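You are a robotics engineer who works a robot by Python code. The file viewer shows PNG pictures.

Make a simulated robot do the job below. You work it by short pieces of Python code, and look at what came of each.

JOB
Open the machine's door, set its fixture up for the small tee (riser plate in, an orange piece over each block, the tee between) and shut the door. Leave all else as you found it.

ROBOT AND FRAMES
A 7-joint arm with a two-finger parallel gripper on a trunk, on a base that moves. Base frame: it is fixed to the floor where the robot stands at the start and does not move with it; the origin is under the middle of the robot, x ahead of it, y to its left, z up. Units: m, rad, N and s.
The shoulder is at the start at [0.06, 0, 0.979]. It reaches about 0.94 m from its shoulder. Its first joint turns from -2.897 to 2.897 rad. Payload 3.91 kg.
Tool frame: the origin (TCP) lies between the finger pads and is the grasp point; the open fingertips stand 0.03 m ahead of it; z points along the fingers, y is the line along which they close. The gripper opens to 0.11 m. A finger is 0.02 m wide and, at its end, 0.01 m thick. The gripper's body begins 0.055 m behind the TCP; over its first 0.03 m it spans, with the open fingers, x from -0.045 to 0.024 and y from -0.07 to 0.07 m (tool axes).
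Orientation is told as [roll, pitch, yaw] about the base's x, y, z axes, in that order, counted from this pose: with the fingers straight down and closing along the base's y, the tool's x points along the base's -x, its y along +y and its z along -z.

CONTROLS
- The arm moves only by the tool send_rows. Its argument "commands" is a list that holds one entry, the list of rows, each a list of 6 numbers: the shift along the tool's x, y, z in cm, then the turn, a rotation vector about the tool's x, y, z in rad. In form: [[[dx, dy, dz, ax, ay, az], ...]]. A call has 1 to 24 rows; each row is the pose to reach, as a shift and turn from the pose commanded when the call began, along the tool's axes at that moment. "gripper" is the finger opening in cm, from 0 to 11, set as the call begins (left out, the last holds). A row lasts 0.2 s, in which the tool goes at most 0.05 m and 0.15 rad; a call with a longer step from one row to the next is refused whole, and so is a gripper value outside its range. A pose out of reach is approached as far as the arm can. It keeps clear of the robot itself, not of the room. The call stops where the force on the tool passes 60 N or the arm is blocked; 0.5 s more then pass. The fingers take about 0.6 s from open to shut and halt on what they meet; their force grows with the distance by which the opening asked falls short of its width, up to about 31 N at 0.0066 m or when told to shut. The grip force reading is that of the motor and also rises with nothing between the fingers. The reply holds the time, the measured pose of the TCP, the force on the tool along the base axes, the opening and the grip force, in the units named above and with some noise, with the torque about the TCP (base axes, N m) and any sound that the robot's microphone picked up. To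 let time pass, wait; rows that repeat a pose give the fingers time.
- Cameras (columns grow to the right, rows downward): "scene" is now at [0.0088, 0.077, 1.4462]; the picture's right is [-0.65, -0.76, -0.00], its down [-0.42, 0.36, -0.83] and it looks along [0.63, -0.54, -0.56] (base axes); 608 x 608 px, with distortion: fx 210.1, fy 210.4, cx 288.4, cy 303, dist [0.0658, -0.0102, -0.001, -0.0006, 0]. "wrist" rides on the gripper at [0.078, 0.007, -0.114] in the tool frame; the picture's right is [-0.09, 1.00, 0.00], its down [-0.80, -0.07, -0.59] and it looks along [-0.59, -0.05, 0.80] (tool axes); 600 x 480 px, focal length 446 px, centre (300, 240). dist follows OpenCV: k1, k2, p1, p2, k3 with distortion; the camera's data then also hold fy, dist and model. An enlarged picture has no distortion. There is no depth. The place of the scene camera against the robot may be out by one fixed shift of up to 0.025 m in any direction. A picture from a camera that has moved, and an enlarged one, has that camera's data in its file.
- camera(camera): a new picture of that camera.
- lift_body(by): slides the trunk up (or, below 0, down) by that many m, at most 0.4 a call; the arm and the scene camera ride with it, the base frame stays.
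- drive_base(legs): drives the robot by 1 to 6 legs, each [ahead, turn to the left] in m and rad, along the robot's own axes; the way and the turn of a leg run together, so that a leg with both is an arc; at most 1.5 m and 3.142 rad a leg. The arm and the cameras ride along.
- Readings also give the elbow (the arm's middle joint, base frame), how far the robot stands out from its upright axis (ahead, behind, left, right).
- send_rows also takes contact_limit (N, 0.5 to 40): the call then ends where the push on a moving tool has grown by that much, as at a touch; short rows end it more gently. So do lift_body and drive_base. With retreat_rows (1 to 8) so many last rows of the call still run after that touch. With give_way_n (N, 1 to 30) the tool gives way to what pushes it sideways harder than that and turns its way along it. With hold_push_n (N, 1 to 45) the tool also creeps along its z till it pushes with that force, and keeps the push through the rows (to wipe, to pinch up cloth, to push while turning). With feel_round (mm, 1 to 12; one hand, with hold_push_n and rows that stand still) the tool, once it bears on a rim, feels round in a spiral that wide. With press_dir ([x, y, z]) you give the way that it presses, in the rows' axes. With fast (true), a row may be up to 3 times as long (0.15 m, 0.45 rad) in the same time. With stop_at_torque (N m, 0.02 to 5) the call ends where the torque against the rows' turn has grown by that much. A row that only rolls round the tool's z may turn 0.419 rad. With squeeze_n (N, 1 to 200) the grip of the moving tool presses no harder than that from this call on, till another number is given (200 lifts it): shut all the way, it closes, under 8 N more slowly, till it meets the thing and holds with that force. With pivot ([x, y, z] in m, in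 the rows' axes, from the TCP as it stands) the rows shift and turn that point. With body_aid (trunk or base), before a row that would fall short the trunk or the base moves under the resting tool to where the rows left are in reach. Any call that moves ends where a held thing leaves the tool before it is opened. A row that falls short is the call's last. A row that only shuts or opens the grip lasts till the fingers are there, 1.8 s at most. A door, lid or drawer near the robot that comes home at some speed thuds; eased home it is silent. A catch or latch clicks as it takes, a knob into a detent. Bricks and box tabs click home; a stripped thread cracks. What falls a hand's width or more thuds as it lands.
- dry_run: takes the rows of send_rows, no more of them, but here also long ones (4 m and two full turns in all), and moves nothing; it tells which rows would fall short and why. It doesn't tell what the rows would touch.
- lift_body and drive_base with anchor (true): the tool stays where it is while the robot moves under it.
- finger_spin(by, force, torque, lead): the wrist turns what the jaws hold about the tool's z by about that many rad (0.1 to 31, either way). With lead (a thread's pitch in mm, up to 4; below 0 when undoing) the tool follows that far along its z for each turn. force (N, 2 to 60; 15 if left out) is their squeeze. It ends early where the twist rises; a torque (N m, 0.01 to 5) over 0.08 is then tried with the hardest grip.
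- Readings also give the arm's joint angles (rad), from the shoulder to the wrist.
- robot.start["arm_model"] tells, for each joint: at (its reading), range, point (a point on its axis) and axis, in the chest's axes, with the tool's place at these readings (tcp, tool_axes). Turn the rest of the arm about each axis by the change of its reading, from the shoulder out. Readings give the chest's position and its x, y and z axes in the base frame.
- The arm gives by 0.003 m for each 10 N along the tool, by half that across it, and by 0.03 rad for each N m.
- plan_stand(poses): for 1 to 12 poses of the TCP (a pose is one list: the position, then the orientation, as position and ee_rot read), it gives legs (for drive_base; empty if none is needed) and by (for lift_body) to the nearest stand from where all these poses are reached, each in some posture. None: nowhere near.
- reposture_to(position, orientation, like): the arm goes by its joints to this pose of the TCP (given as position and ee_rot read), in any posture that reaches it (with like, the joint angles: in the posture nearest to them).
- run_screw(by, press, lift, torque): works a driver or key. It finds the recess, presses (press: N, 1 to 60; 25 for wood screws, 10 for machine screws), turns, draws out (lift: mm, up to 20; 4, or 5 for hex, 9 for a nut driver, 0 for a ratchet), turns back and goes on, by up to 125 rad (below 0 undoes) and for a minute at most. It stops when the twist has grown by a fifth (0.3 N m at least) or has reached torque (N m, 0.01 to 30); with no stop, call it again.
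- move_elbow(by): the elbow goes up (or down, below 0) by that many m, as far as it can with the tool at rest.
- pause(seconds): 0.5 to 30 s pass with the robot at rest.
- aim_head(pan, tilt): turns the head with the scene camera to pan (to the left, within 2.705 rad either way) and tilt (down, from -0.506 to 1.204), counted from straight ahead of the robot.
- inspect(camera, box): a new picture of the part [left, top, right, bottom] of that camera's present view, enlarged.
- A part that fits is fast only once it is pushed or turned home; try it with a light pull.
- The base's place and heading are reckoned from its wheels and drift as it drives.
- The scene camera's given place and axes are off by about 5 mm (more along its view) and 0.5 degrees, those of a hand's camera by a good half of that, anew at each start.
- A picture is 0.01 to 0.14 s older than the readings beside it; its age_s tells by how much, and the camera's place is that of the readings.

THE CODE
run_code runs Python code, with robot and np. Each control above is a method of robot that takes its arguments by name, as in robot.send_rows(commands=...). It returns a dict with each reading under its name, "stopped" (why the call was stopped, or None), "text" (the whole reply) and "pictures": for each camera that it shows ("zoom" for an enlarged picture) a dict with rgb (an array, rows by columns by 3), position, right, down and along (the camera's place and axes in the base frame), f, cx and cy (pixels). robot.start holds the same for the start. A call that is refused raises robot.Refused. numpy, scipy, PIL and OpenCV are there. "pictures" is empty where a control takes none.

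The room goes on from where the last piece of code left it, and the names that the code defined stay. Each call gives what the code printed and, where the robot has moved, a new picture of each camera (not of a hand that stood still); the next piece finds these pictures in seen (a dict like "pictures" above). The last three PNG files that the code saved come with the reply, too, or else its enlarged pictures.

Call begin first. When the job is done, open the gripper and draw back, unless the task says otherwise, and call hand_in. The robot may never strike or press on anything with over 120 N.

Request:
begin()

```text
The code runs in /workdir/runs/start0.
clock: 0.0
position: [-0.0621, -0.4027, 1.1285]
ee_rot: [0.001, 0.0, -0.002]
contact_force: [0.4, 0.0, -0.4]
ft_torque: [0.02, 0.02, 0.0]
grip_width: 0.1096
gripper_force: 0.0
joint angles: [1.99, 0.086, 0.134, 1.662, -0.012, 1.395, -1.852]
elbow: [0.0356, -0.0658, 1.3546]
trunk travel left (down, up): [-0.424, 0.186]
robot x, y, heading: [-0.0012, 0.0003, -0.002]
stands out: [0.25, 0.25, 0.258, 0.473]
chest position: [-0.0007, 0.0008, 0.9817]
chest axes: [[1.0, 0.0, 0.0], [0.0, 1.0, 0.0], [0.0, 0.0, 1.0]]
head pan, tilt: [-0.707, 0.593]
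at 0 s; pictures: scene, wrist
```

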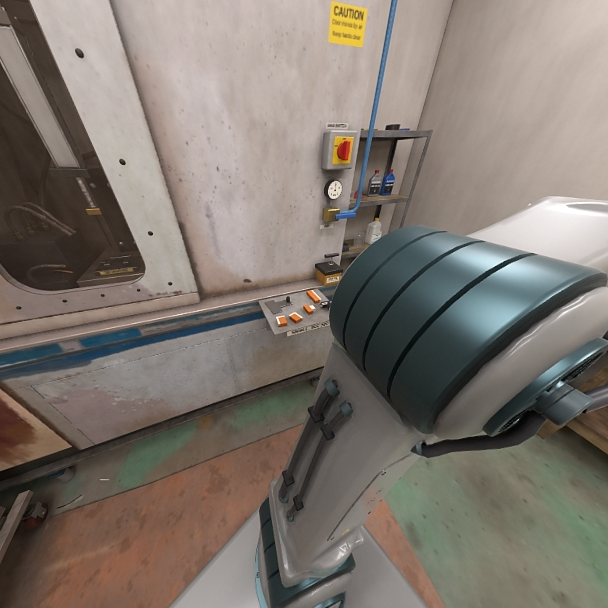

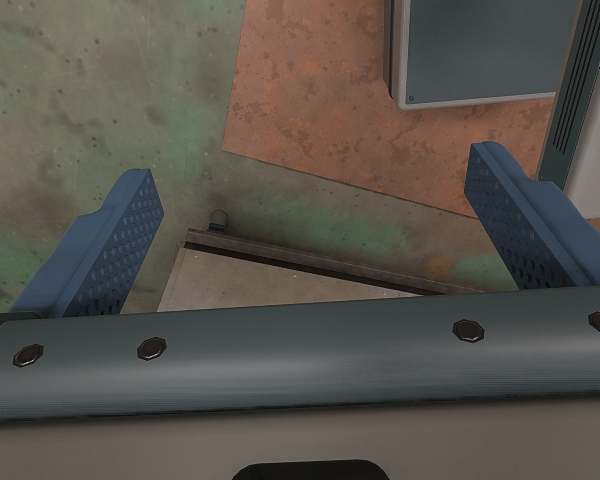

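```python
from PIL import Image
import json
print({k:v for k,v in robot.start.items() if k not in('pictures','text')})
def save(p,name):
    Image.fromarray(p['rgb']).save(name)
r=robot.aim_head(pan=0.0,tilt=0.3)
print(r['text'])
print(r['pictures'].keys())
p=robot.camera(camera='scene')
save(p['pictures']['scene'],'a.png')
print({k:v for k,v in p['pictures']['scene'].items() if k!='rgb'})
r=robot.aim_head(pan=0.8,tilt=0.3)
p=robot.camera(camera='scene')
save(p['pictures']['scene'],'b.png')
```

```text
{'stopped': None, 'clock': 0.0, 'position': [-0.0621, -0.4027, 1.1285], 'ee_rot': [0.001, 0.0, -0.002], 'contact_force': [0.4, 0.0, -0.4], 'ft_torque': [0.02, 0.02, 0.0], 'grip_width': 0.1096, 'gripper_force': 0.0, 'joint angles': [1.99, 0.086, 0.134, 1.662, -0.012, 1.395, -1.852], 'elbow': [0.0356, -0.0658, 1.3546], 'trunk travel left (down, up)': [-0.424, 0.186], 'robot x, y, heading': [-0.0012, 0.0003, -0.002], 'stands out': [0.25, 0.25, 0.258, 0.473], 'chest position': [-0.0007, 0.0008, 0.9817], 'chest axes': [[1.0, 0.0, 0.0], [0.0, 1.0, 0.0], [0.0, 0.0, 1.0]], 'head pan, tilt': [-0.707, 0.593], 'arm_model': {'at': [1.9902, 0.0857, 0.13456, 1.66086, -0.01187, 1.39522, -1.85214], 'range': [[-2.86234, 2.86234], [-1.46608, 2.05949], [-2.56563, 2.56563], [0.03491, 2.56563], [-2.86234, 2.86234], [-2.00713, 2.00713], [-3.00197, 3.00197]], 'point': [[0.06, 0.0, -0.1629], [0.06, 0.0, -0.0029], [0.0561, -0.0089, 0.1106], [0.0362, -0.0658, 0.3725], [0.0032, -0.1779, 0.3902], [-0.0623, -0.4029, 0.3488], [-0.0624, -0.403, 0.2788]], 'axis': [[0.0, 0.0, -1.0], [0.9134, -0.4072, 0.0], [-0.0348, -0.0781, 0.9963], [0.9595, -0.2814, 0.0115], [-0.2752, -0.9455, -0.174], [0.9602, -0.2795, -0.0002], [-0.0004, -0.0006, -1.0]], 'slides': [False, False, False, False, False, False, False], 'tcp':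 [-0.0624, -0.4031, 0.1438], 'tool_axes': [[-1.0, 0.0019, 0.0004], [0.0019, 1.0, -0.0006], [-0.0004, -0.0006, -1.0]]}}
clock: 1.5
position: [-0.0632, -0.4036, 1.1301]
ee_rot: [0.001, 0.0, -0.002]
contact_force: [0.7, 0.7, -0.1]
ft_torque: [0.05, -0.02, 0.0]
grip_width: 0.1096
gripper_force: 0.1
joint angles: [1.99, 0.086, 0.134, 1.656, -0.012, 1.401, -1.852]
elbow: [0.0356, -0.0658, 1.3546]
trunk travel left (down, up): [-0.424, 0.186]
robot x, y, heading: [-0.0012, 0.0003, -0.002]
stands out: [0.25, 0.25, 0.258, 0.473]
chest position: [-0.0007, 0.0008, 0.9817]
chest axes: [[1.0, 0.0, 0.0], [0.0, 1.0, 0.0], [0.0, 0.0, 1.0]]
head pan, tilt: [0.0, 0.3]
dict_keys([])
{'position': array([0.0441, 0.1501, 1.4807]), 'right': array([ 7.e-04, -1.e+00,  0.e+00]), 'down': array([-2.950e-01, -2.000e-04, -9.555e-01]), 'along': array([ 9.555e-01,  6.000e-04, -2.950e-01]), 'f': 210.1, 'cx': 288.4, 'cy': 303.0, 'fy': 210.4, 'dist': array([ 0.0658, -0.0102, -0.001 , -0.0006,  0.    ]), 'model': 'radial', 'age_s': 0.134}
at 3 s; pictures: scene, wrist, a.png, b.png
```

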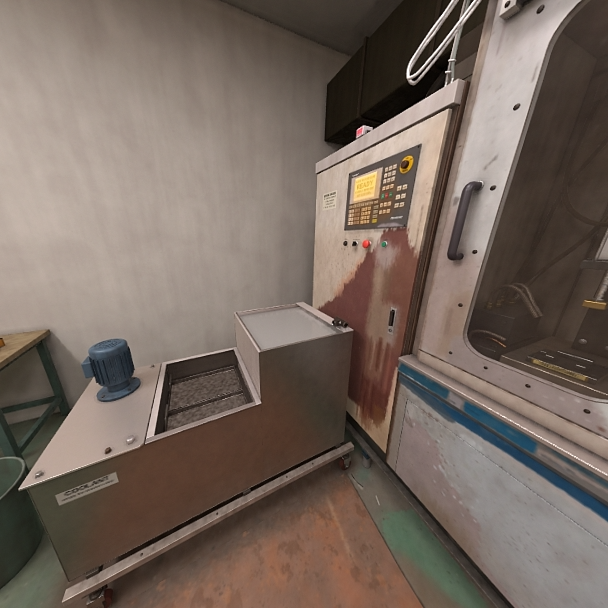

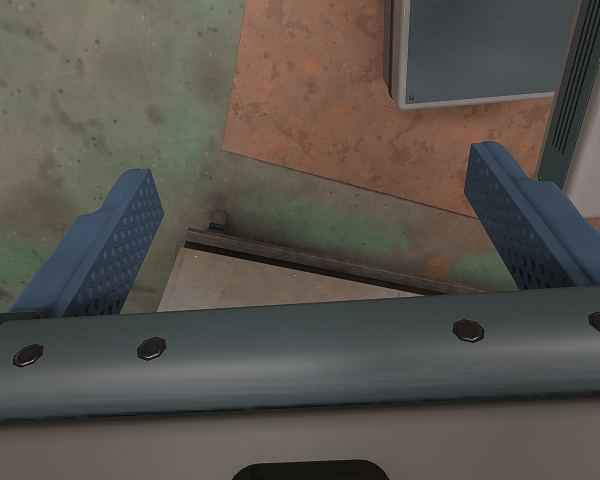

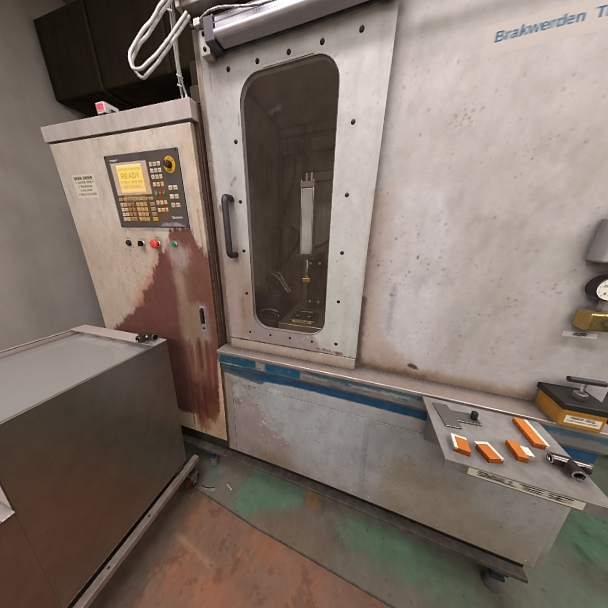

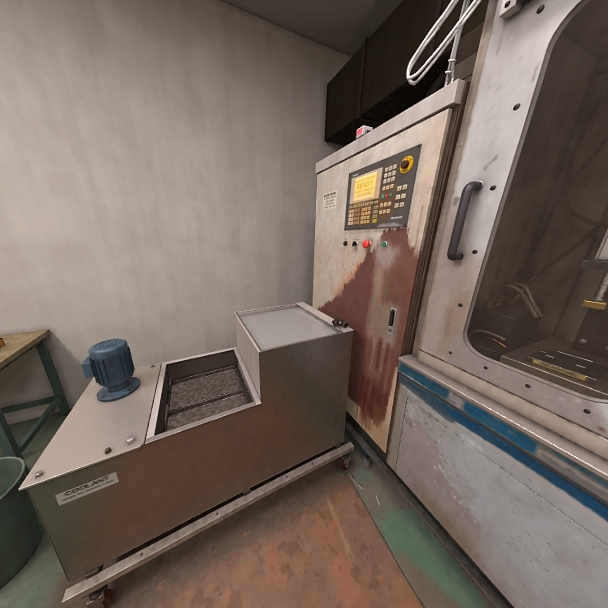

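```python
def zoom(box,name,cam='scene'):
    r=robot.inspect(camera=cam,box=box)
    p=r['pictures']['zoom']; save(p,name); return p
z1=zoom([305,175,355,225],'a.png')
z2=zoom([335,140,435,240],'b.png')
z3=zoom([325,210,405,290],'c.png')
print({k:v for k,v in z1.items() if k!='rgb'}, z1['rgb'].shape)
```

```text
{'position': array([0.0076, 0.2365, 1.4807]), 'right': array([ 0.7168, -0.6973,  0.    ]), 'down': array([-0.2056, -0.2114, -0.9555]), 'along': array([ 0.6663,  0.6849, -0.2949]), 'f': 2587.4, 'cx': -200.2, 'cy': 1544.3, 'age_s': 0.131} (608, 608, 3)
at 3 s; pictures: a.png, b.png, c.png
```

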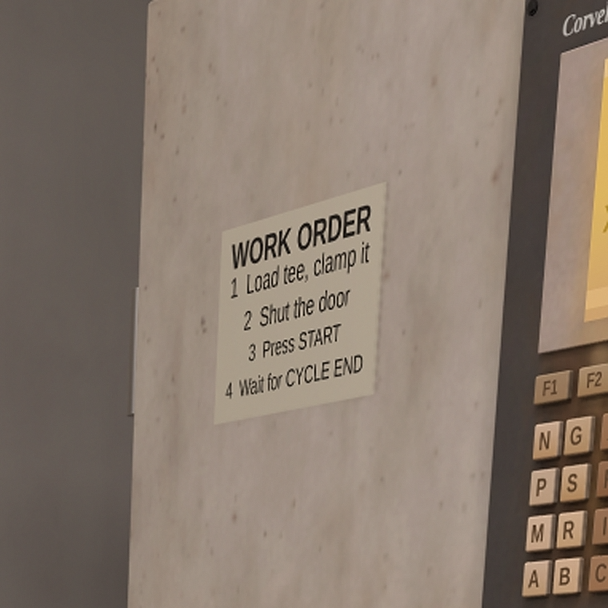

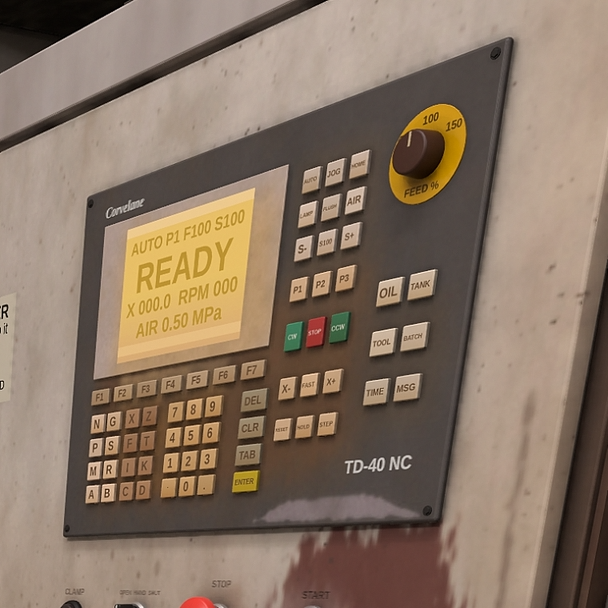

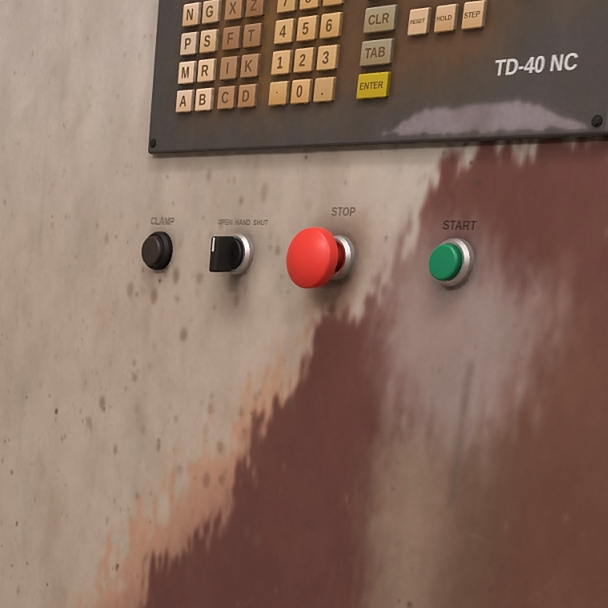

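```python
z1=zoom([340,230,370,260],'a.png')
robot.aim_head(pan=-0.35,tilt=0.4)
p=robot.camera(camera='scene')['pictures']['scene']; save(p,'b.png'); S_m035=p
```

```text
at 5 s; pictures: scene, wrist, a.png, b.png
```

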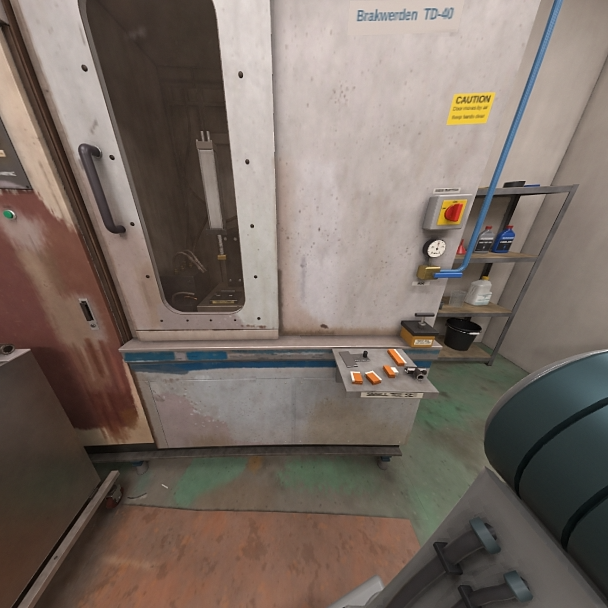

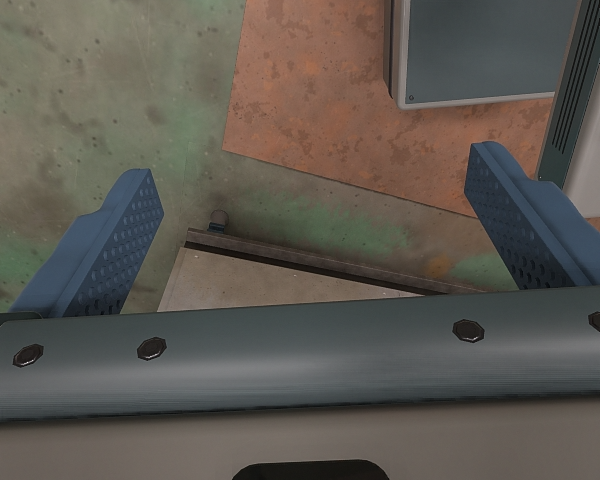

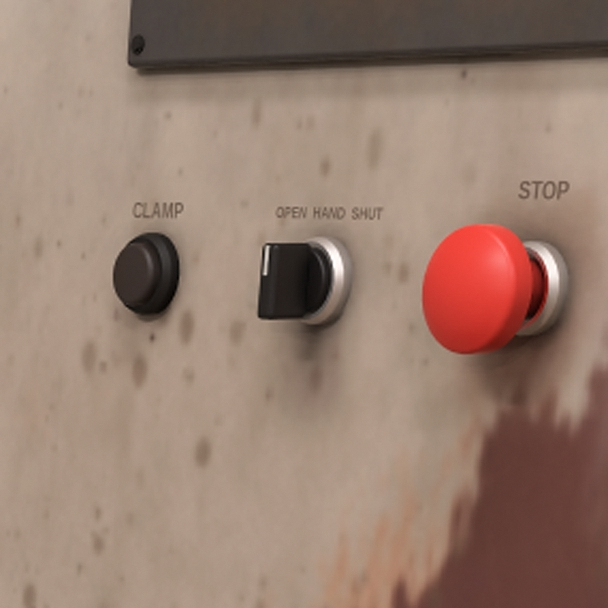

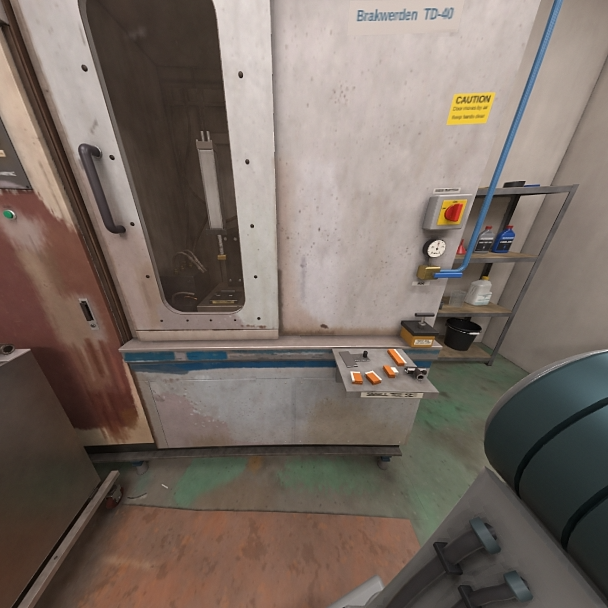

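```python
z1=zoom([330,310,450,430],'a.png')
z2=zoom([150,200,270,320],'b.png')
z3=zoom([400,80,520,300],'c.png')
```

```text
at 5 s; pictures: a.png, b.png, c.png
```

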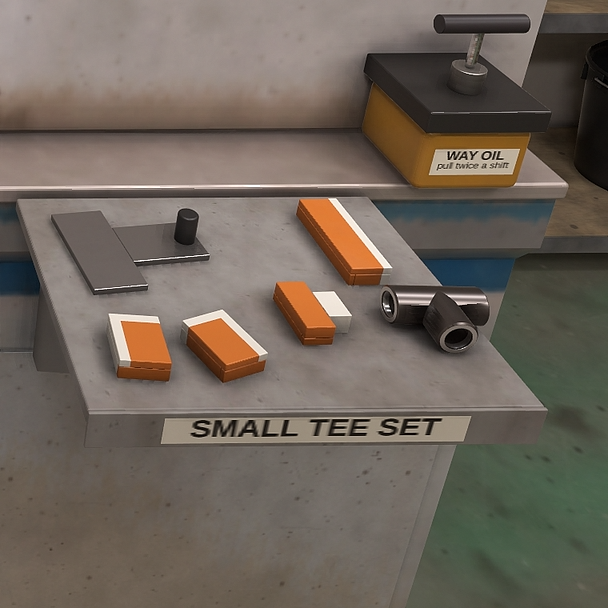

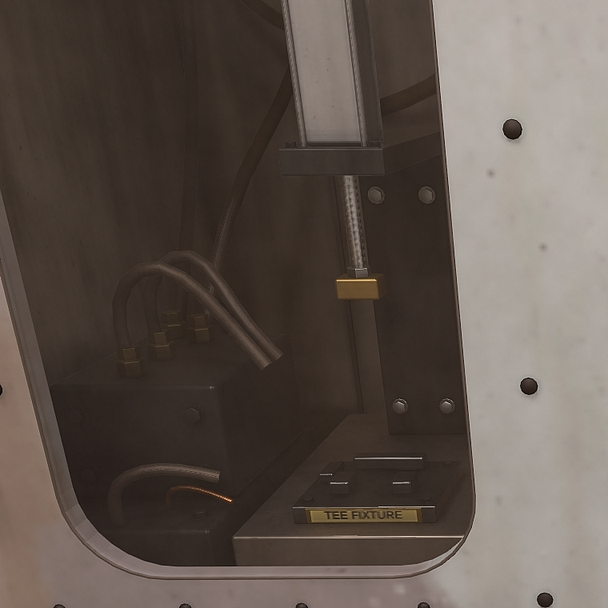

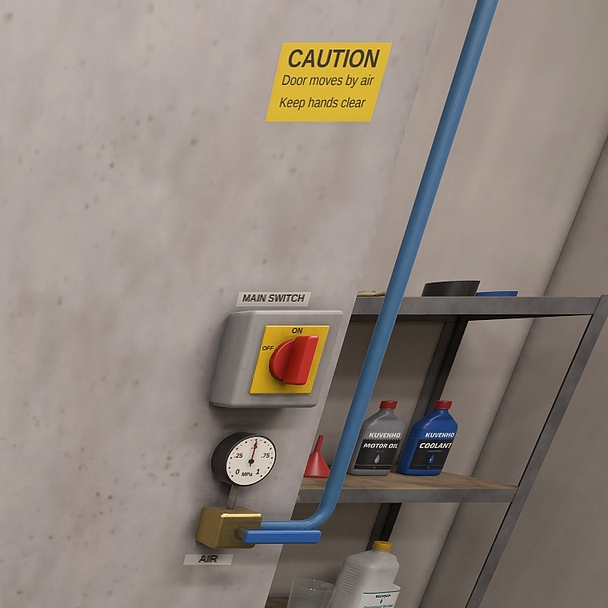

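```python
import cv2
from scipy.spatial.transform import Rotation as Rot
np.set_printoptions(precision=4,suppress=True)
def ray(p,u,v):
    f=p['f']; fy=p.get('fy',f)
    if 'dist' in p and p['dist'] is not None:
        K=np.array([[f,0,p['cx']],[0,fy,p['cy']],[0,0,1.]])
        xy=cv2.undistortPointsIter(np.array([[[u,v]]],float),K,np.array(p['dist']),None,None,(cv2.TERM_CRITERIA_COUNT|cv2.TERM_CRITERIA_EPS,100,1e-10))[0,0]
    else: xy=np.array([(u-p['cx'])/f,(v-p['cy'])/fy])
    d=xy[0]*np.array(p['right'])+xy[1]*np.array(p['down'])+np.array(p['along'])
    return np.array(p['position']),d/np.linalg.norm(d)
def proj(p,X):
    X=np.atleast_2d(X)-np.array(p['position'])
    c=np.stack([X@np.array(p['right']),X@np.array(p['down']),X@np.array(p['along'])],1)
    f=p['f']; fy=p.get('fy',f)
    K=np.array([[f,0,p['cx']],[0,fy,p['cy']],[0,0,1.]])
    d=np.array(p['dist']) if p.get('dist') is not None else np.zeros(5)
    return cv2.projectPoints(c,np.zeros(3),np.zeros(3),K,d)[0][:,0]
def onz(p,u,v,z):
    o,d=ray(p,u,v); return o+d*(z-o[2])/d[2]
def onplane(p,u,v,P0,n):
    o,d=ray(p,u,v); return o+d*((np.array(P0)-o)@n)/(d@n)
def tri(obs):
    A=np.zeros((3,3));b=np.zeros(3);rs=[]
    for p,u,v in obs:
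        o,d=ray(p,u,v);M=np.eye(3)-np.outer(d,d);A+=M;b+=M@o;rs.append((o,M))
    X=np.linalg.solve(A,b)
    return X,[float(np.linalg.norm(M@(X-o))) for o,M in rs]
def cam(c='scene'):
    return robot.camera(camera=c)['pictures'][c]
for uv in [(140,472),(385,465),(115,505),(410,520)]:
    print(uv,onz(S_m035,*uv,0))
robot.aim_head(pan=2.2,tilt=0.6); p=cam(); save(p,'a.png'); S_back1=p
robot.aim_head(pan=-2.2,tilt=0.6); p=cam(); save(p,'b.png'); S_back2=p
robot.aim_head(pan=0.3,tilt=0.9); p=cam(); save(p,'c.png'); S_dn=p
```

```text
(140, 472) [1.1342 0.666  0.    ]
(385, 465) [ 0.6429 -0.7578  0.    ]
(115, 505) [1.003  0.7457 0.    ]
(410, 520) [ 0.4052 -0.6896  0.    ]
at 14 s; pictures: scene, wrist, a.png, b.png, c.png
```

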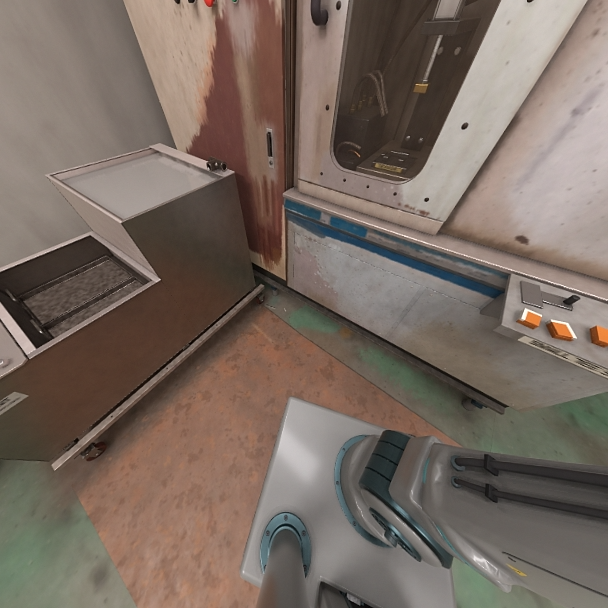

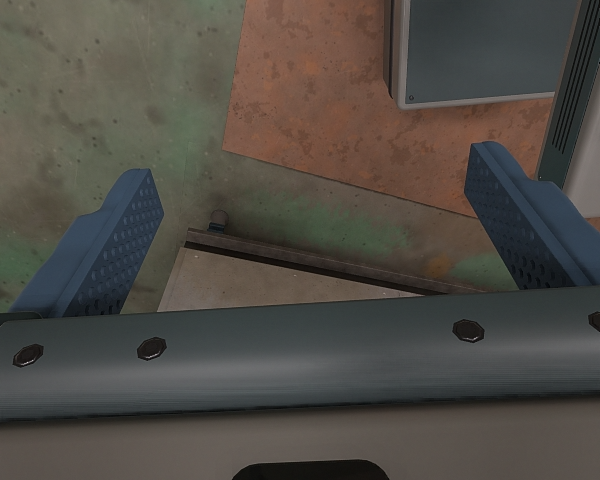

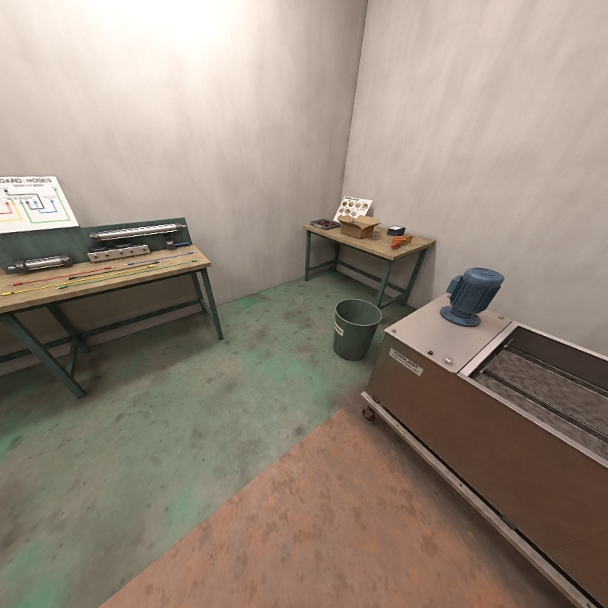

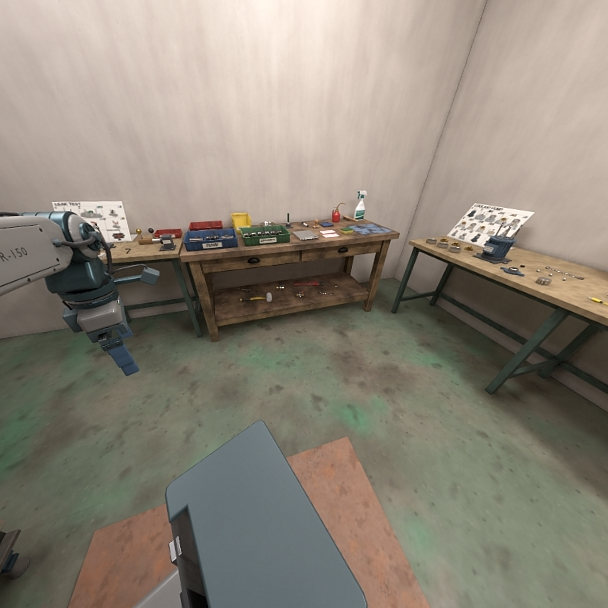

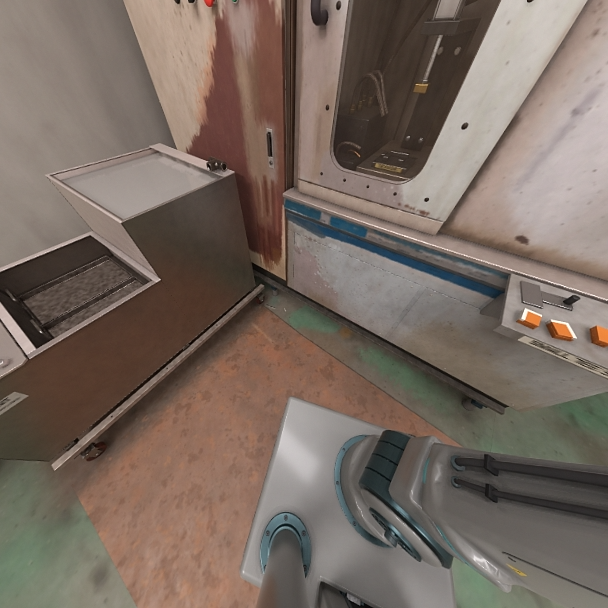

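```python
robot.aim_head(pan=-0.1,tilt=0.35)
A0=cam(); 
A0h=zoom([130,130,250,250],'tmp.png')
r=robot.lift_body(by=0.18)
print(r['text'])
A1=cam()
def big(p,name,s=2,box=None):
    im=Image.fromarray(p['rgb'])
    if box: im=im.crop(box)
    im.resize((im.width*s,im.height*s),Image.LANCZOS).save(name)
big(A0,'a.png');big(A1,'b.png')
import os; os.remove('tmp.png')
```

```text
clock: 18.1
position: [-0.0627, -0.4025, 1.3101]
ee_rot: [0.001, 0.0, -0.002]
contact_force: [-0.3, 0.1, 0.4]
ft_torque: [-0.02, 0.0, 0.03]
grip_width: 0.1096
gripper_force: 0.0
joint angles: [1.99, 0.084, 0.134, 1.656, -0.012, 1.401, -1.852]
elbow: [0.0345, -0.0641, 1.5333]
trunk travel left (down, up): [-0.604, 0.006]
robot x, y, heading: [-0.0012, 0.0003, -0.002]
stands out: [0.25, 0.25, 0.258, 0.473]
chest position: [-0.0014, -0.0001, 1.1617]
chest axes: [[1.0, 0.0, 0.0], [0.0, 1.0, 0.0], [0.0, 0.0, 1.0]]
head pan, tilt: [-0.101, 0.353]
at 18 s; pictures: scene, wrist, a.png, b.png
```

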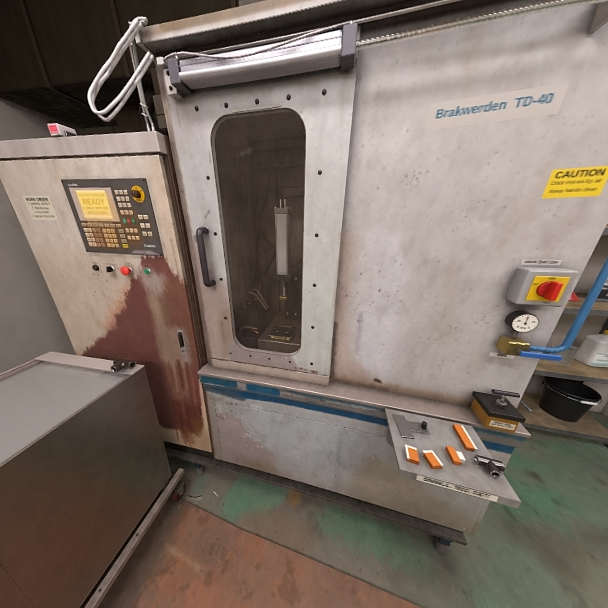

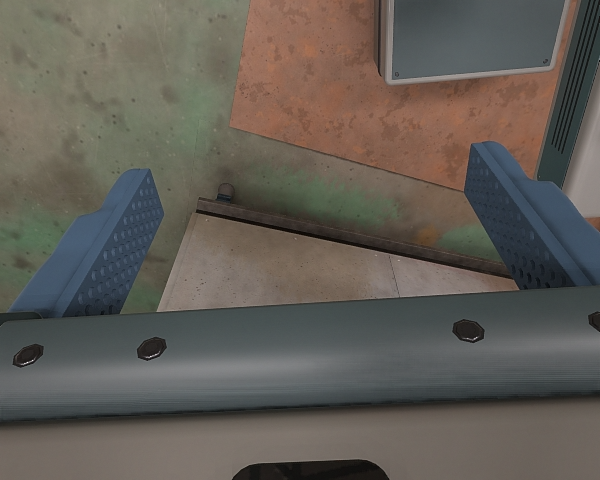

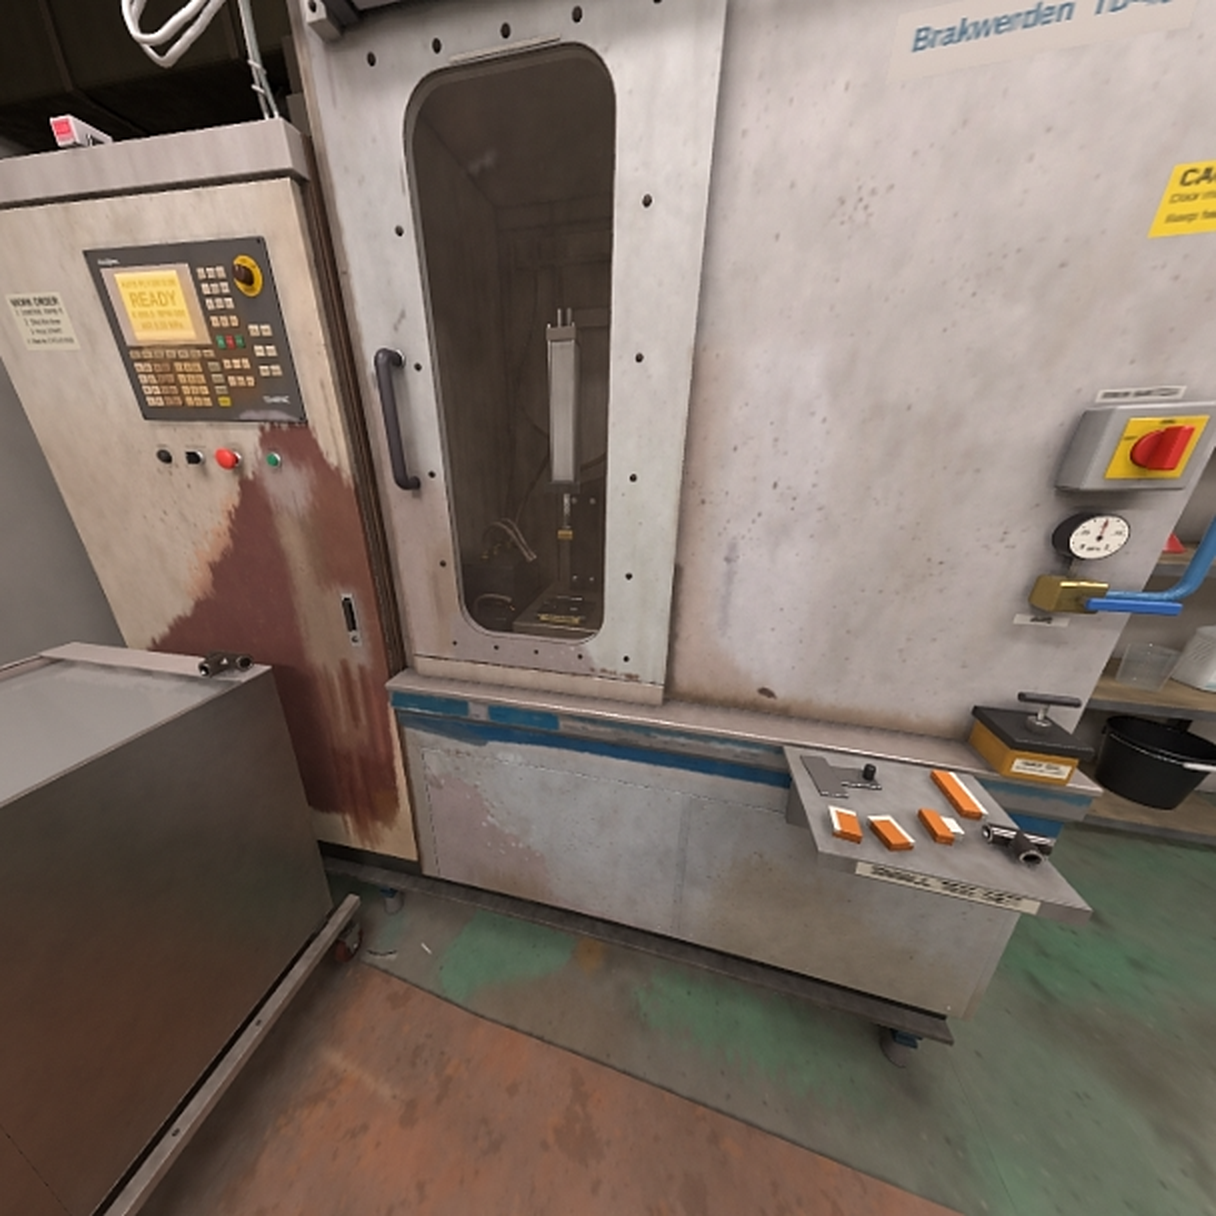

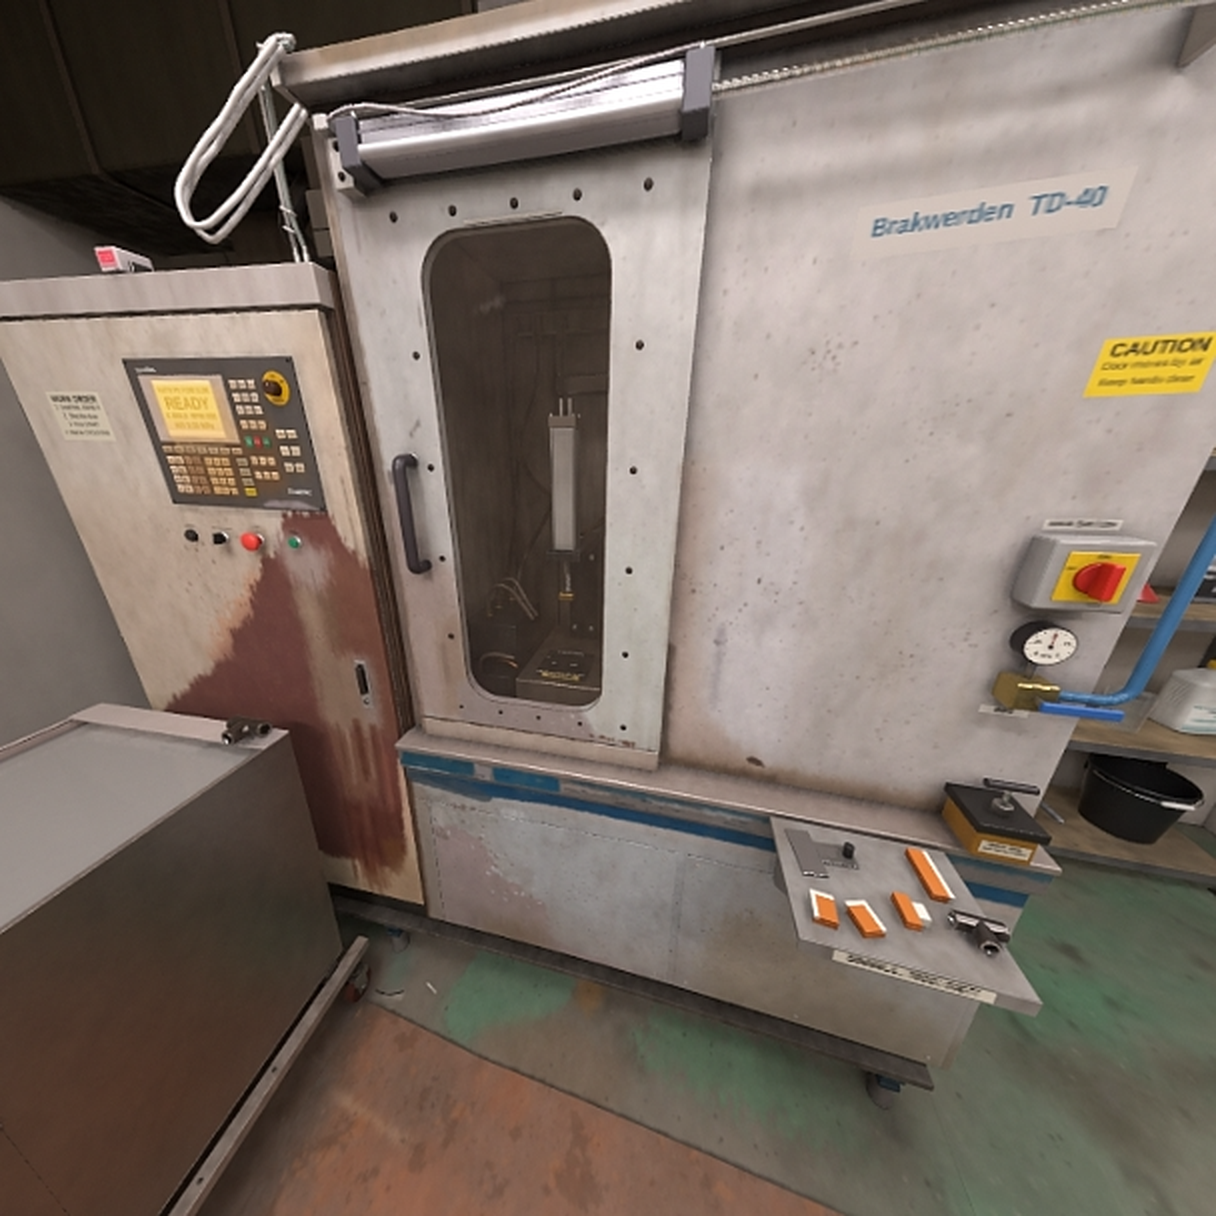

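```python
pts={'bolt_r1':((647,201),(639,345)),'bolt_r2':((639,358),(633,471)),'bolt_r3':((633,478),(628,570)),'bolt_l1':((399,231),(416,356)),'bolt_l2':((418,367),(431,468)),'bolt_l3':((432,474),(441,559)),
'bolt_tl':((372,59),(393,217)),'bolt_t4':((577,14),(577,194)),
'h_top':((383,356),(400,462)),'h_bot':((402,484),(414,569)),'h_top_base':((397,358),(412,461)),
'door_br':((664,703),(658,770)),'ledge_l':((387,686),(396,746)),'ledge_r':((1103,793),(1062,871)),
'tray_fl':((818,851),(800,939)),'tray_fr':((1091,911),(1042,1004)),'tray_bl':((783,746),(771,818)),'knob':((870,768),(849,846)),
'pad':((565,535),(566,597)),'fixlabel':((561,619),(560,677)),'tank':((272,667),(289,732)),'tankfoot':((358,897),(364,938)),'stop':((226,459),(250,541)),'valve':((1180,609),(1122,716))}
PP={}
for k,(a,b) in pts.items():
    X,e=tri([(A0,a[0]/2-.25,a[1]/2-.25),(A1,b[0]/2-.25,b[1]/2-.25)]);PP[k]=X;print(k,X,np.round(e,4))
```

```text
bolt_r1 [ 0.8593 -0.0491  1.8158] [0.0005 0.0005]
bolt_r2 [ 0.8574 -0.0489  1.6179] [0.0004 0.0004]
bolt_r3 [ 0.8641 -0.0499  1.4261] [0.0007 0.0007]
bolt_l1 [0.9975 0.3474 1.8145] [0. 0.]
bolt_l2 [0.9965 0.3463 1.6176] [0.0001 0.0001]
bolt_l3 [0.9918 0.3464 1.4271] [0.0015 0.0015]
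bolt_tl [0.9982 0.3535 2.0112] [0.0008 0.0008]
bolt_t4 [0.8946 0.0523 2.0135] [0.0002 0.0002]
h_top [0.9737 0.3996 1.629 ] [0.0003 0.0003]
h_bot [0.9839 0.4053 1.4076] [0.0006 0.0006]
h_top_base [0.9964 0.382  1.6307] [0.0001 0.0001]
door_br [ 0.8121 -0.1283  0.9598] [0.0011 0.0011]
ledge_l [1.0165 0.5184 0.921 ] [0.0011 0.0011]
ledge_r [ 0.5546 -0.7998  0.9193] [0.0005 0.0005]
tray_fl [ 0.474  -0.2566  0.9253] [0.001 0.001]
tray_fr [ 0.3766 -0.5397  0.9229] [0.0004 0.0004]
tray_bl [ 0.6924 -0.3335  0.9285] [0.001 0.001]
knob [ 0.6031 -0.4319  0.9485] [0.0002 0.0002]
pad [1.1909 0.0558 1.2603] [0.0005 0.0005]
fixlabel [1.1068 0.0782 1.0472] [0.0026 0.0026]
tank [1.0059 0.7541 0.995 ] [0.0006 0.0006]
tankfoot [1.0961 0.7376 0.1238] [0.0032 0.0032]
stop [1.1253 0.7996 1.4451] [0.0001 0.0001]
valve [ 0.5582 -0.7725  1.2479] [0.0006 0.0006]
at 18 s; pictures: none, as the robot has not moved
```

```python
TH=-0.337
RM=Rot.from_euler('z',TH).as_matrix()   # machine axes in base
OM=np.zeros(3)
def m2b(p): return RM@np.array(p,float)+OM
def b2m(p): return RM.T@(np.array(p,float)-OM)
R0=np.diag([-1.,1,-1])
def e2R(e): return Rot.from_euler('xyz',e).as_matrix()@R0
def R2e(R): return Rot.from_matrix(R@R0).as_euler('xyz')
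for k,v in PP.items(): print(k,b2m(v))
tgt=m2b([0.20,0.33,0])
a=np.arctan2(tgt[1],tgt[0]); d=np.hypot(*tgt[:2])
print(a,d)
r=robot.drive_base(legs=[[0,a],[d,0],[0,TH-a]])
print(r['text'])
robot.aim_head(pan=0,tilt=0.35)
```

```text
bolt_r1 [0.8272 0.2378 1.8158]
bolt_r2 [0.8253 0.2374 1.6179]
bolt_r3 [0.832  0.2386 1.4261]
bolt_l1 [0.8265 0.6577 1.8145]
bolt_l2 [0.8259 0.6564 1.6176]
bolt_l3 [0.8215 0.6549 1.4271]
bolt_tl [0.8251 0.6636 2.0112]
bolt_t4 [0.827  0.3451 2.0135]
h_top [0.7868 0.6991 1.629 ]
h_bot [0.7945 0.7079 1.4076]
h_top_base [0.814  0.6899 1.6307]
door_br [0.8089 0.1474 0.9598]
ledge_l [0.7879 0.8254 0.921 ]
ledge_r [ 0.7878 -0.5714  0.9193]
tray_fl [ 0.5322 -0.0855  0.9253]
tray_fr [ 0.5338 -0.3848  0.9229]
tray_bl [ 0.7637 -0.0858  0.9285]
knob [ 0.712  -0.2082  0.9485]
pad [1.1055 0.4464 1.2603]
fixlabel [1.0187 0.4398 1.0472]
tank [0.7    1.0443 0.995 ]
tankfoot [0.7906 1.0586 0.1238]
stop [0.7976 1.1268 1.4451]
valve [ 0.7823 -0.5445  1.2479]
0.688932411343353 0.3858756276314948
clock: 25.0
position: [0.1083, -0.1136, 1.3105]
ee_rot: [0.0, -0.002, -0.345]
contact_force: [0.1, 0.0, -0.1]
ft_torque: [0.03, 0.01, -0.02]
grip_width: 0.1096
gripper_force: 0.1
joint angles: [1.988, 0.086, 0.133, 1.651, -0.01, 1.403, -1.854]
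elbow: [0.3141, 0.1686, 1.5329]
trunk travel left (down, up): [-0.603, 0.007]
robot x, y, heading: [0.3004, 0.2433, -0.344]
stands out: [0.258, 0.251, 0.258, 0.473]
chest position: [0.3037, 0.2449, 1.1617]
chest axes: [[0.9419, -0.3358, 0.0], [0.3358, 0.9419, 0.0], [0.0, 0.0, 1.0]]
head pan, tilt: [-0.101, 0.353]
at 26 s; pictures: scene, wrist
```

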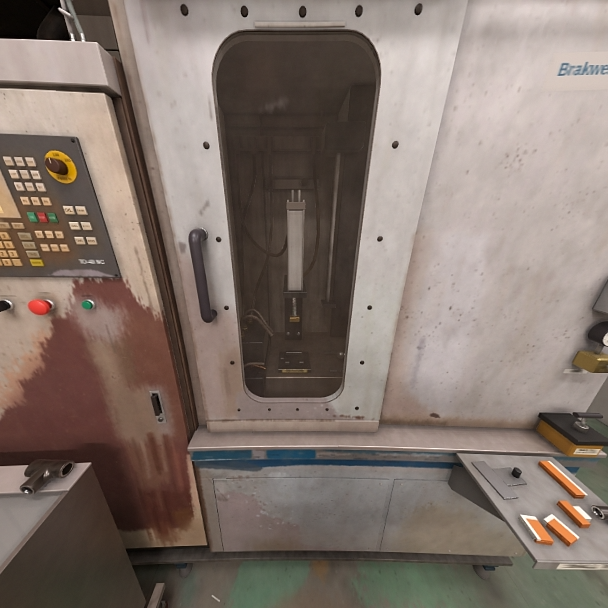

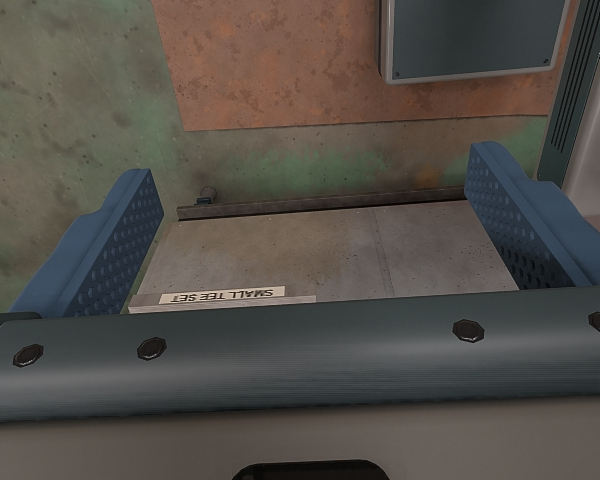

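```python
A2=cam(); big(A2,'a.png',3,(150,120,450,440))
AM=robot.start['arm_model']
q0=np.array(AM['at']); JP=np.array(AM['point']); JA=np.array(AM['axis']); JA/=np.linalg.norm(JA,axis=1)[:,None]
QR=np.array(AM['range']); TCP0=np.array(AM['tcp']); TA0=np.array(AM['tool_axes']).T
def fk_chest(q):
    R=np.eye(3);t=np.zeros(3);P=[];Ax=[]
    for i in range(7):
        P.append(R@JP[i]+t);Ax.append(R@JA[i])
        Ri=Rot.from_rotvec(JA[i]*(q[i]-q0[i])).as_matrix()
        t=t+R@(JP[i]-Ri@JP[i]);R=R@Ri
    return R@TCP0+t,R@TA0,np.array(P),np.array(Ax)
ST={}
def upd(r):
    global ST
    ST=r; return r
def state():
    return upd(robot.pause(seconds=0.5))
def chest(r=None):
    r=r or ST
    return np.array(r['chest position']),np.array(r['chest axes']).T
def fk(q,ch=None):
    c,C=ch or chest()
    p,R,P,Ax=fk_chest(q)
    return C@p+c,C@R,P@C.T+c,Ax@C.T
r=state()
p,R,P,Ax=fk(r['joint angles']);print(p,r['position'],R2e(R),r['ee_rot'],P)
from scipy.optimize import least_squares
def ik(p,R,qi,ch=None,w=0.01,qref=None):
    qref=np.array(qi if qref is None else qref)
    def f(q):
        pp,RR,_,_=fk(q,ch)
        return np.r_[(pp-p)*10,Rot.from_matrix(RR@R.T).as_rotvec()*3,w*(q-qref)]
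    s=least_squares(f,np.clip(qi,QR[:,0]+.031,QR[:,1]-.031),bounds=(QR[:,0]+.03,QR[:,1]-.03))
    return s.x,np.linalg.norm(s.fun[:6])
```

```text
[ 0.1084 -0.1141  1.3106] [0.1082, -0.1128, 1.3132] [-0.0021  0.0012 -0.3441] [0.0, -0.002, -0.345] [[ 0.3601  0.2247  0.9988]
 [ 0.3601  0.2247  1.1588]
 [ 0.3534  0.2176  1.2723]
 [ 0.3155  0.1707  1.5342]
 [ 0.2468  0.0765  1.5536]
 [ 0.1089 -0.1137  1.5156]
 [ 0.1087 -0.1138  1.4456]]
at 27 s; pictures: scene, wrist, a.png
```

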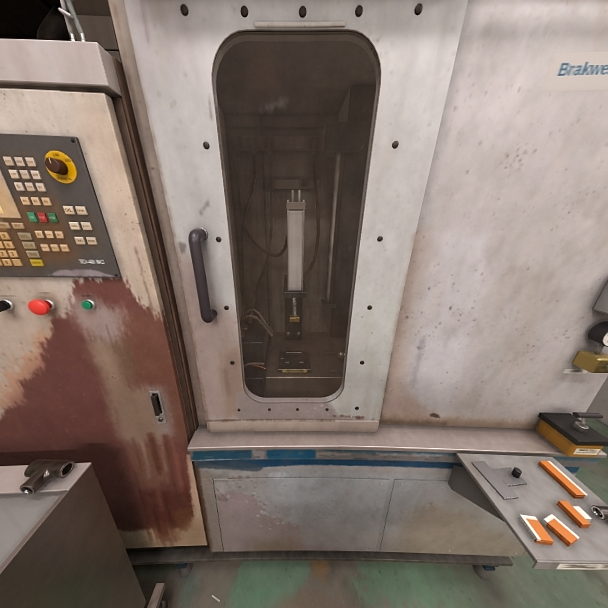

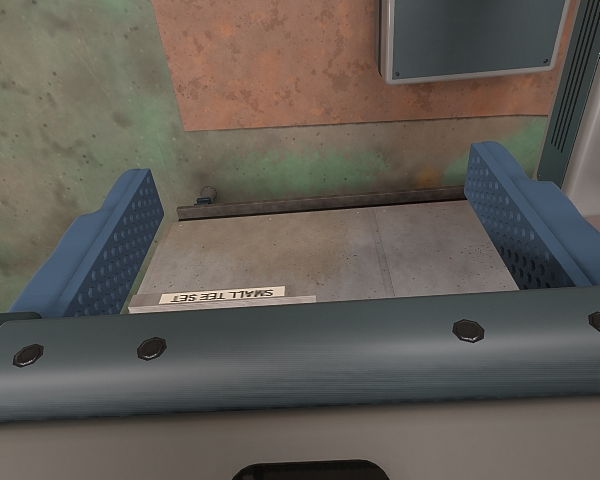

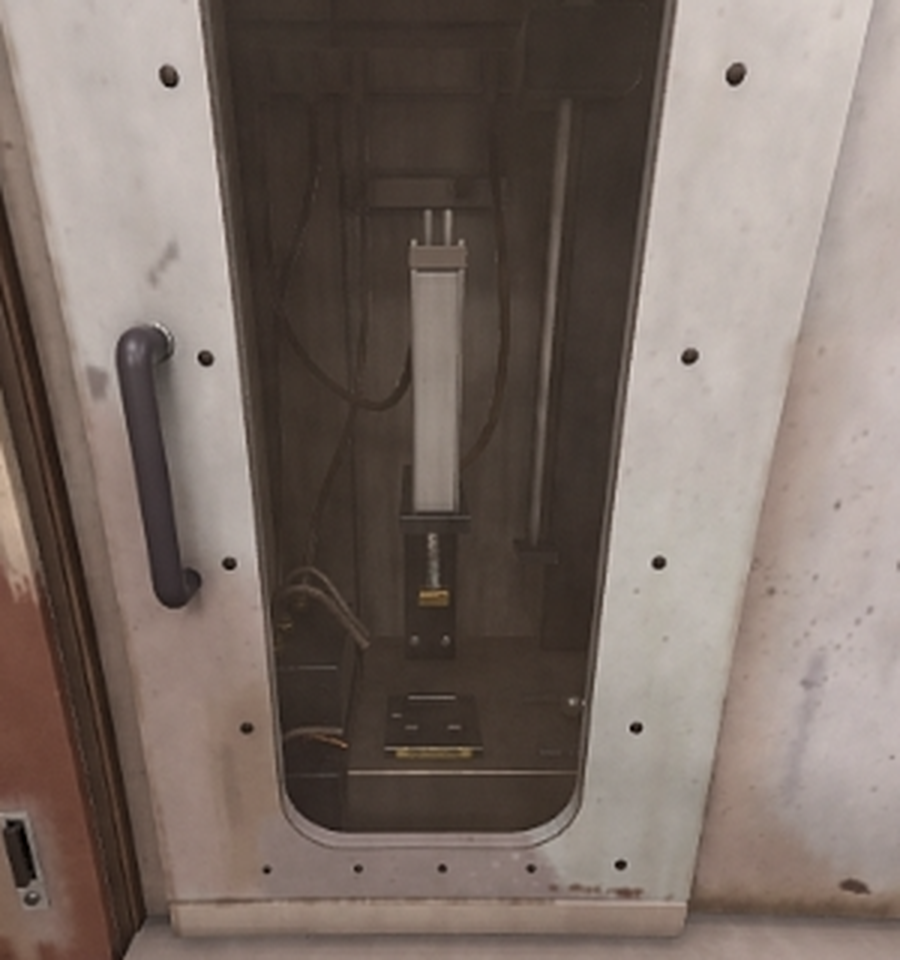

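```python
def c3(u,v): return (150+(u+.5)/3-.5,120+(v+.5)/3-.5)
for k,uv in {'bolt_r1':(736,74),'bolt_r2':(689,355),'bolt_r3':(658,563),'bolt_l1':(168,75),'bolt_l2':(205,358),'bolt_l3':(229,563),'h_top':(133,345),'h_bot':(172,595),'pad':(434,598),'fixlabel':(434,752)}.items():
    a,b=pts[k]
    X,e=tri([(A0,a[0]/2-.25,a[1]/2-.25),(A1,b[0]/2-.25,b[1]/2-.25),(A2,*c3(*uv))]);print(k,b2m(X),np.round(e,4))
def Rm(z,x):
    z=np.array(z,float);z/=np.linalg.norm(z);x=np.array(x,float);x-=z*(x@z);x/=np.linalg.norm(x)
    return RM@np.stack([x,np.cross(z,x),z],1)
for up in (1,-1):
    q=np.array([0,0.2,0,1.6,0,0,0.])
    for y in (0.7,0.5,0.3,0.1):
        q,e=ik(m2b([0.78,y,1.5]),Rm([1,0,0],[0,0,up]),q); print(up,y,q,e,b2m(fk(q)[2][3]))
```

```text
bolt_r1 [0.8325 0.2385 1.8173] [0.0009 0.0006 0.0003]
bolt_r2 [0.8347 0.2385 1.6189] [0.0008 0.0014 0.0009]
bolt_r3 [0.8331 0.2389 1.4255] [0.0011 0.0006 0.0009]
bolt_l1 [0.8356 0.6638 1.8174] [0.0009 0.0011 0.0007]
bolt_l2 [0.8359 0.663  1.6182] [0.0013 0.001  0.0009]
bolt_l3 [0.833  0.6623 1.4254] [0.002  0.0019 0.0007]
h_top [0.797  0.7069 1.6298] [0.0013 0.0013 0.0012]
h_bot [0.7946 0.7075 1.4079] [0.0004 0.001  0.001 ]
pad [1.1166 0.4496 1.2574] [0.0008 0.0012 0.0004]
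fixlabel [1.0489 0.4489 1.0322] [0.0037 0.0033 0.001 ]
1 0.7 [-0.4726  0.2766  0.519   1.4806  1.3357 -0.9976  1.7496] 8.740276090971695e-05 [0.3779 0.4088 1.5154]
1 0.5 [-0.2699 -0.0937  0.2165  1.8852  1.186  -0.5213  2.0304] 7.706745702872899e-05 [0.2645 0.3393 1.5406]
1 0.3 [-0.8929 -0.3113 -0.7703  1.9891  0.5653 -0.2607  2.3746] 0.0002585705178335705 [0.2286 0.2442 1.5288]
1 0.1 [-1.2214 -0.631  -1.2742  1.7924  0.364  -0.0161  2.178 ] 5.223919677018416e-05 [0.2245 0.1167 1.4721]
-1 0.7 [-0.5615  0.2649  0.4024  1.4808  1.3604 -0.9699 -1.384 ] 0.00018421229164957906 [0.3707 0.4139 1.5164]
-1 0.5 [-0.3698 -0.092   0.1246  1.8854  1.1855 -0.5309 -1.1183] 7.454631275674355e-05 [0.2661 0.3364 1.5406]
-1 0.3 [-0.9265 -0.3216 -0.7914  1.9894  0.604  -0.2697 -0.8165] 0.00023056602942418458 [0.2294 0.2392 1.5277]
-1 0.1 [-1.2218 -0.6319 -1.2738  1.7927  0.4079 -0.0167 -1.0082] 4.9717053587545065e-05 [0.2245 0.1164 1.4719]
at 27 s; pictures: none, as the robot has not moved
```

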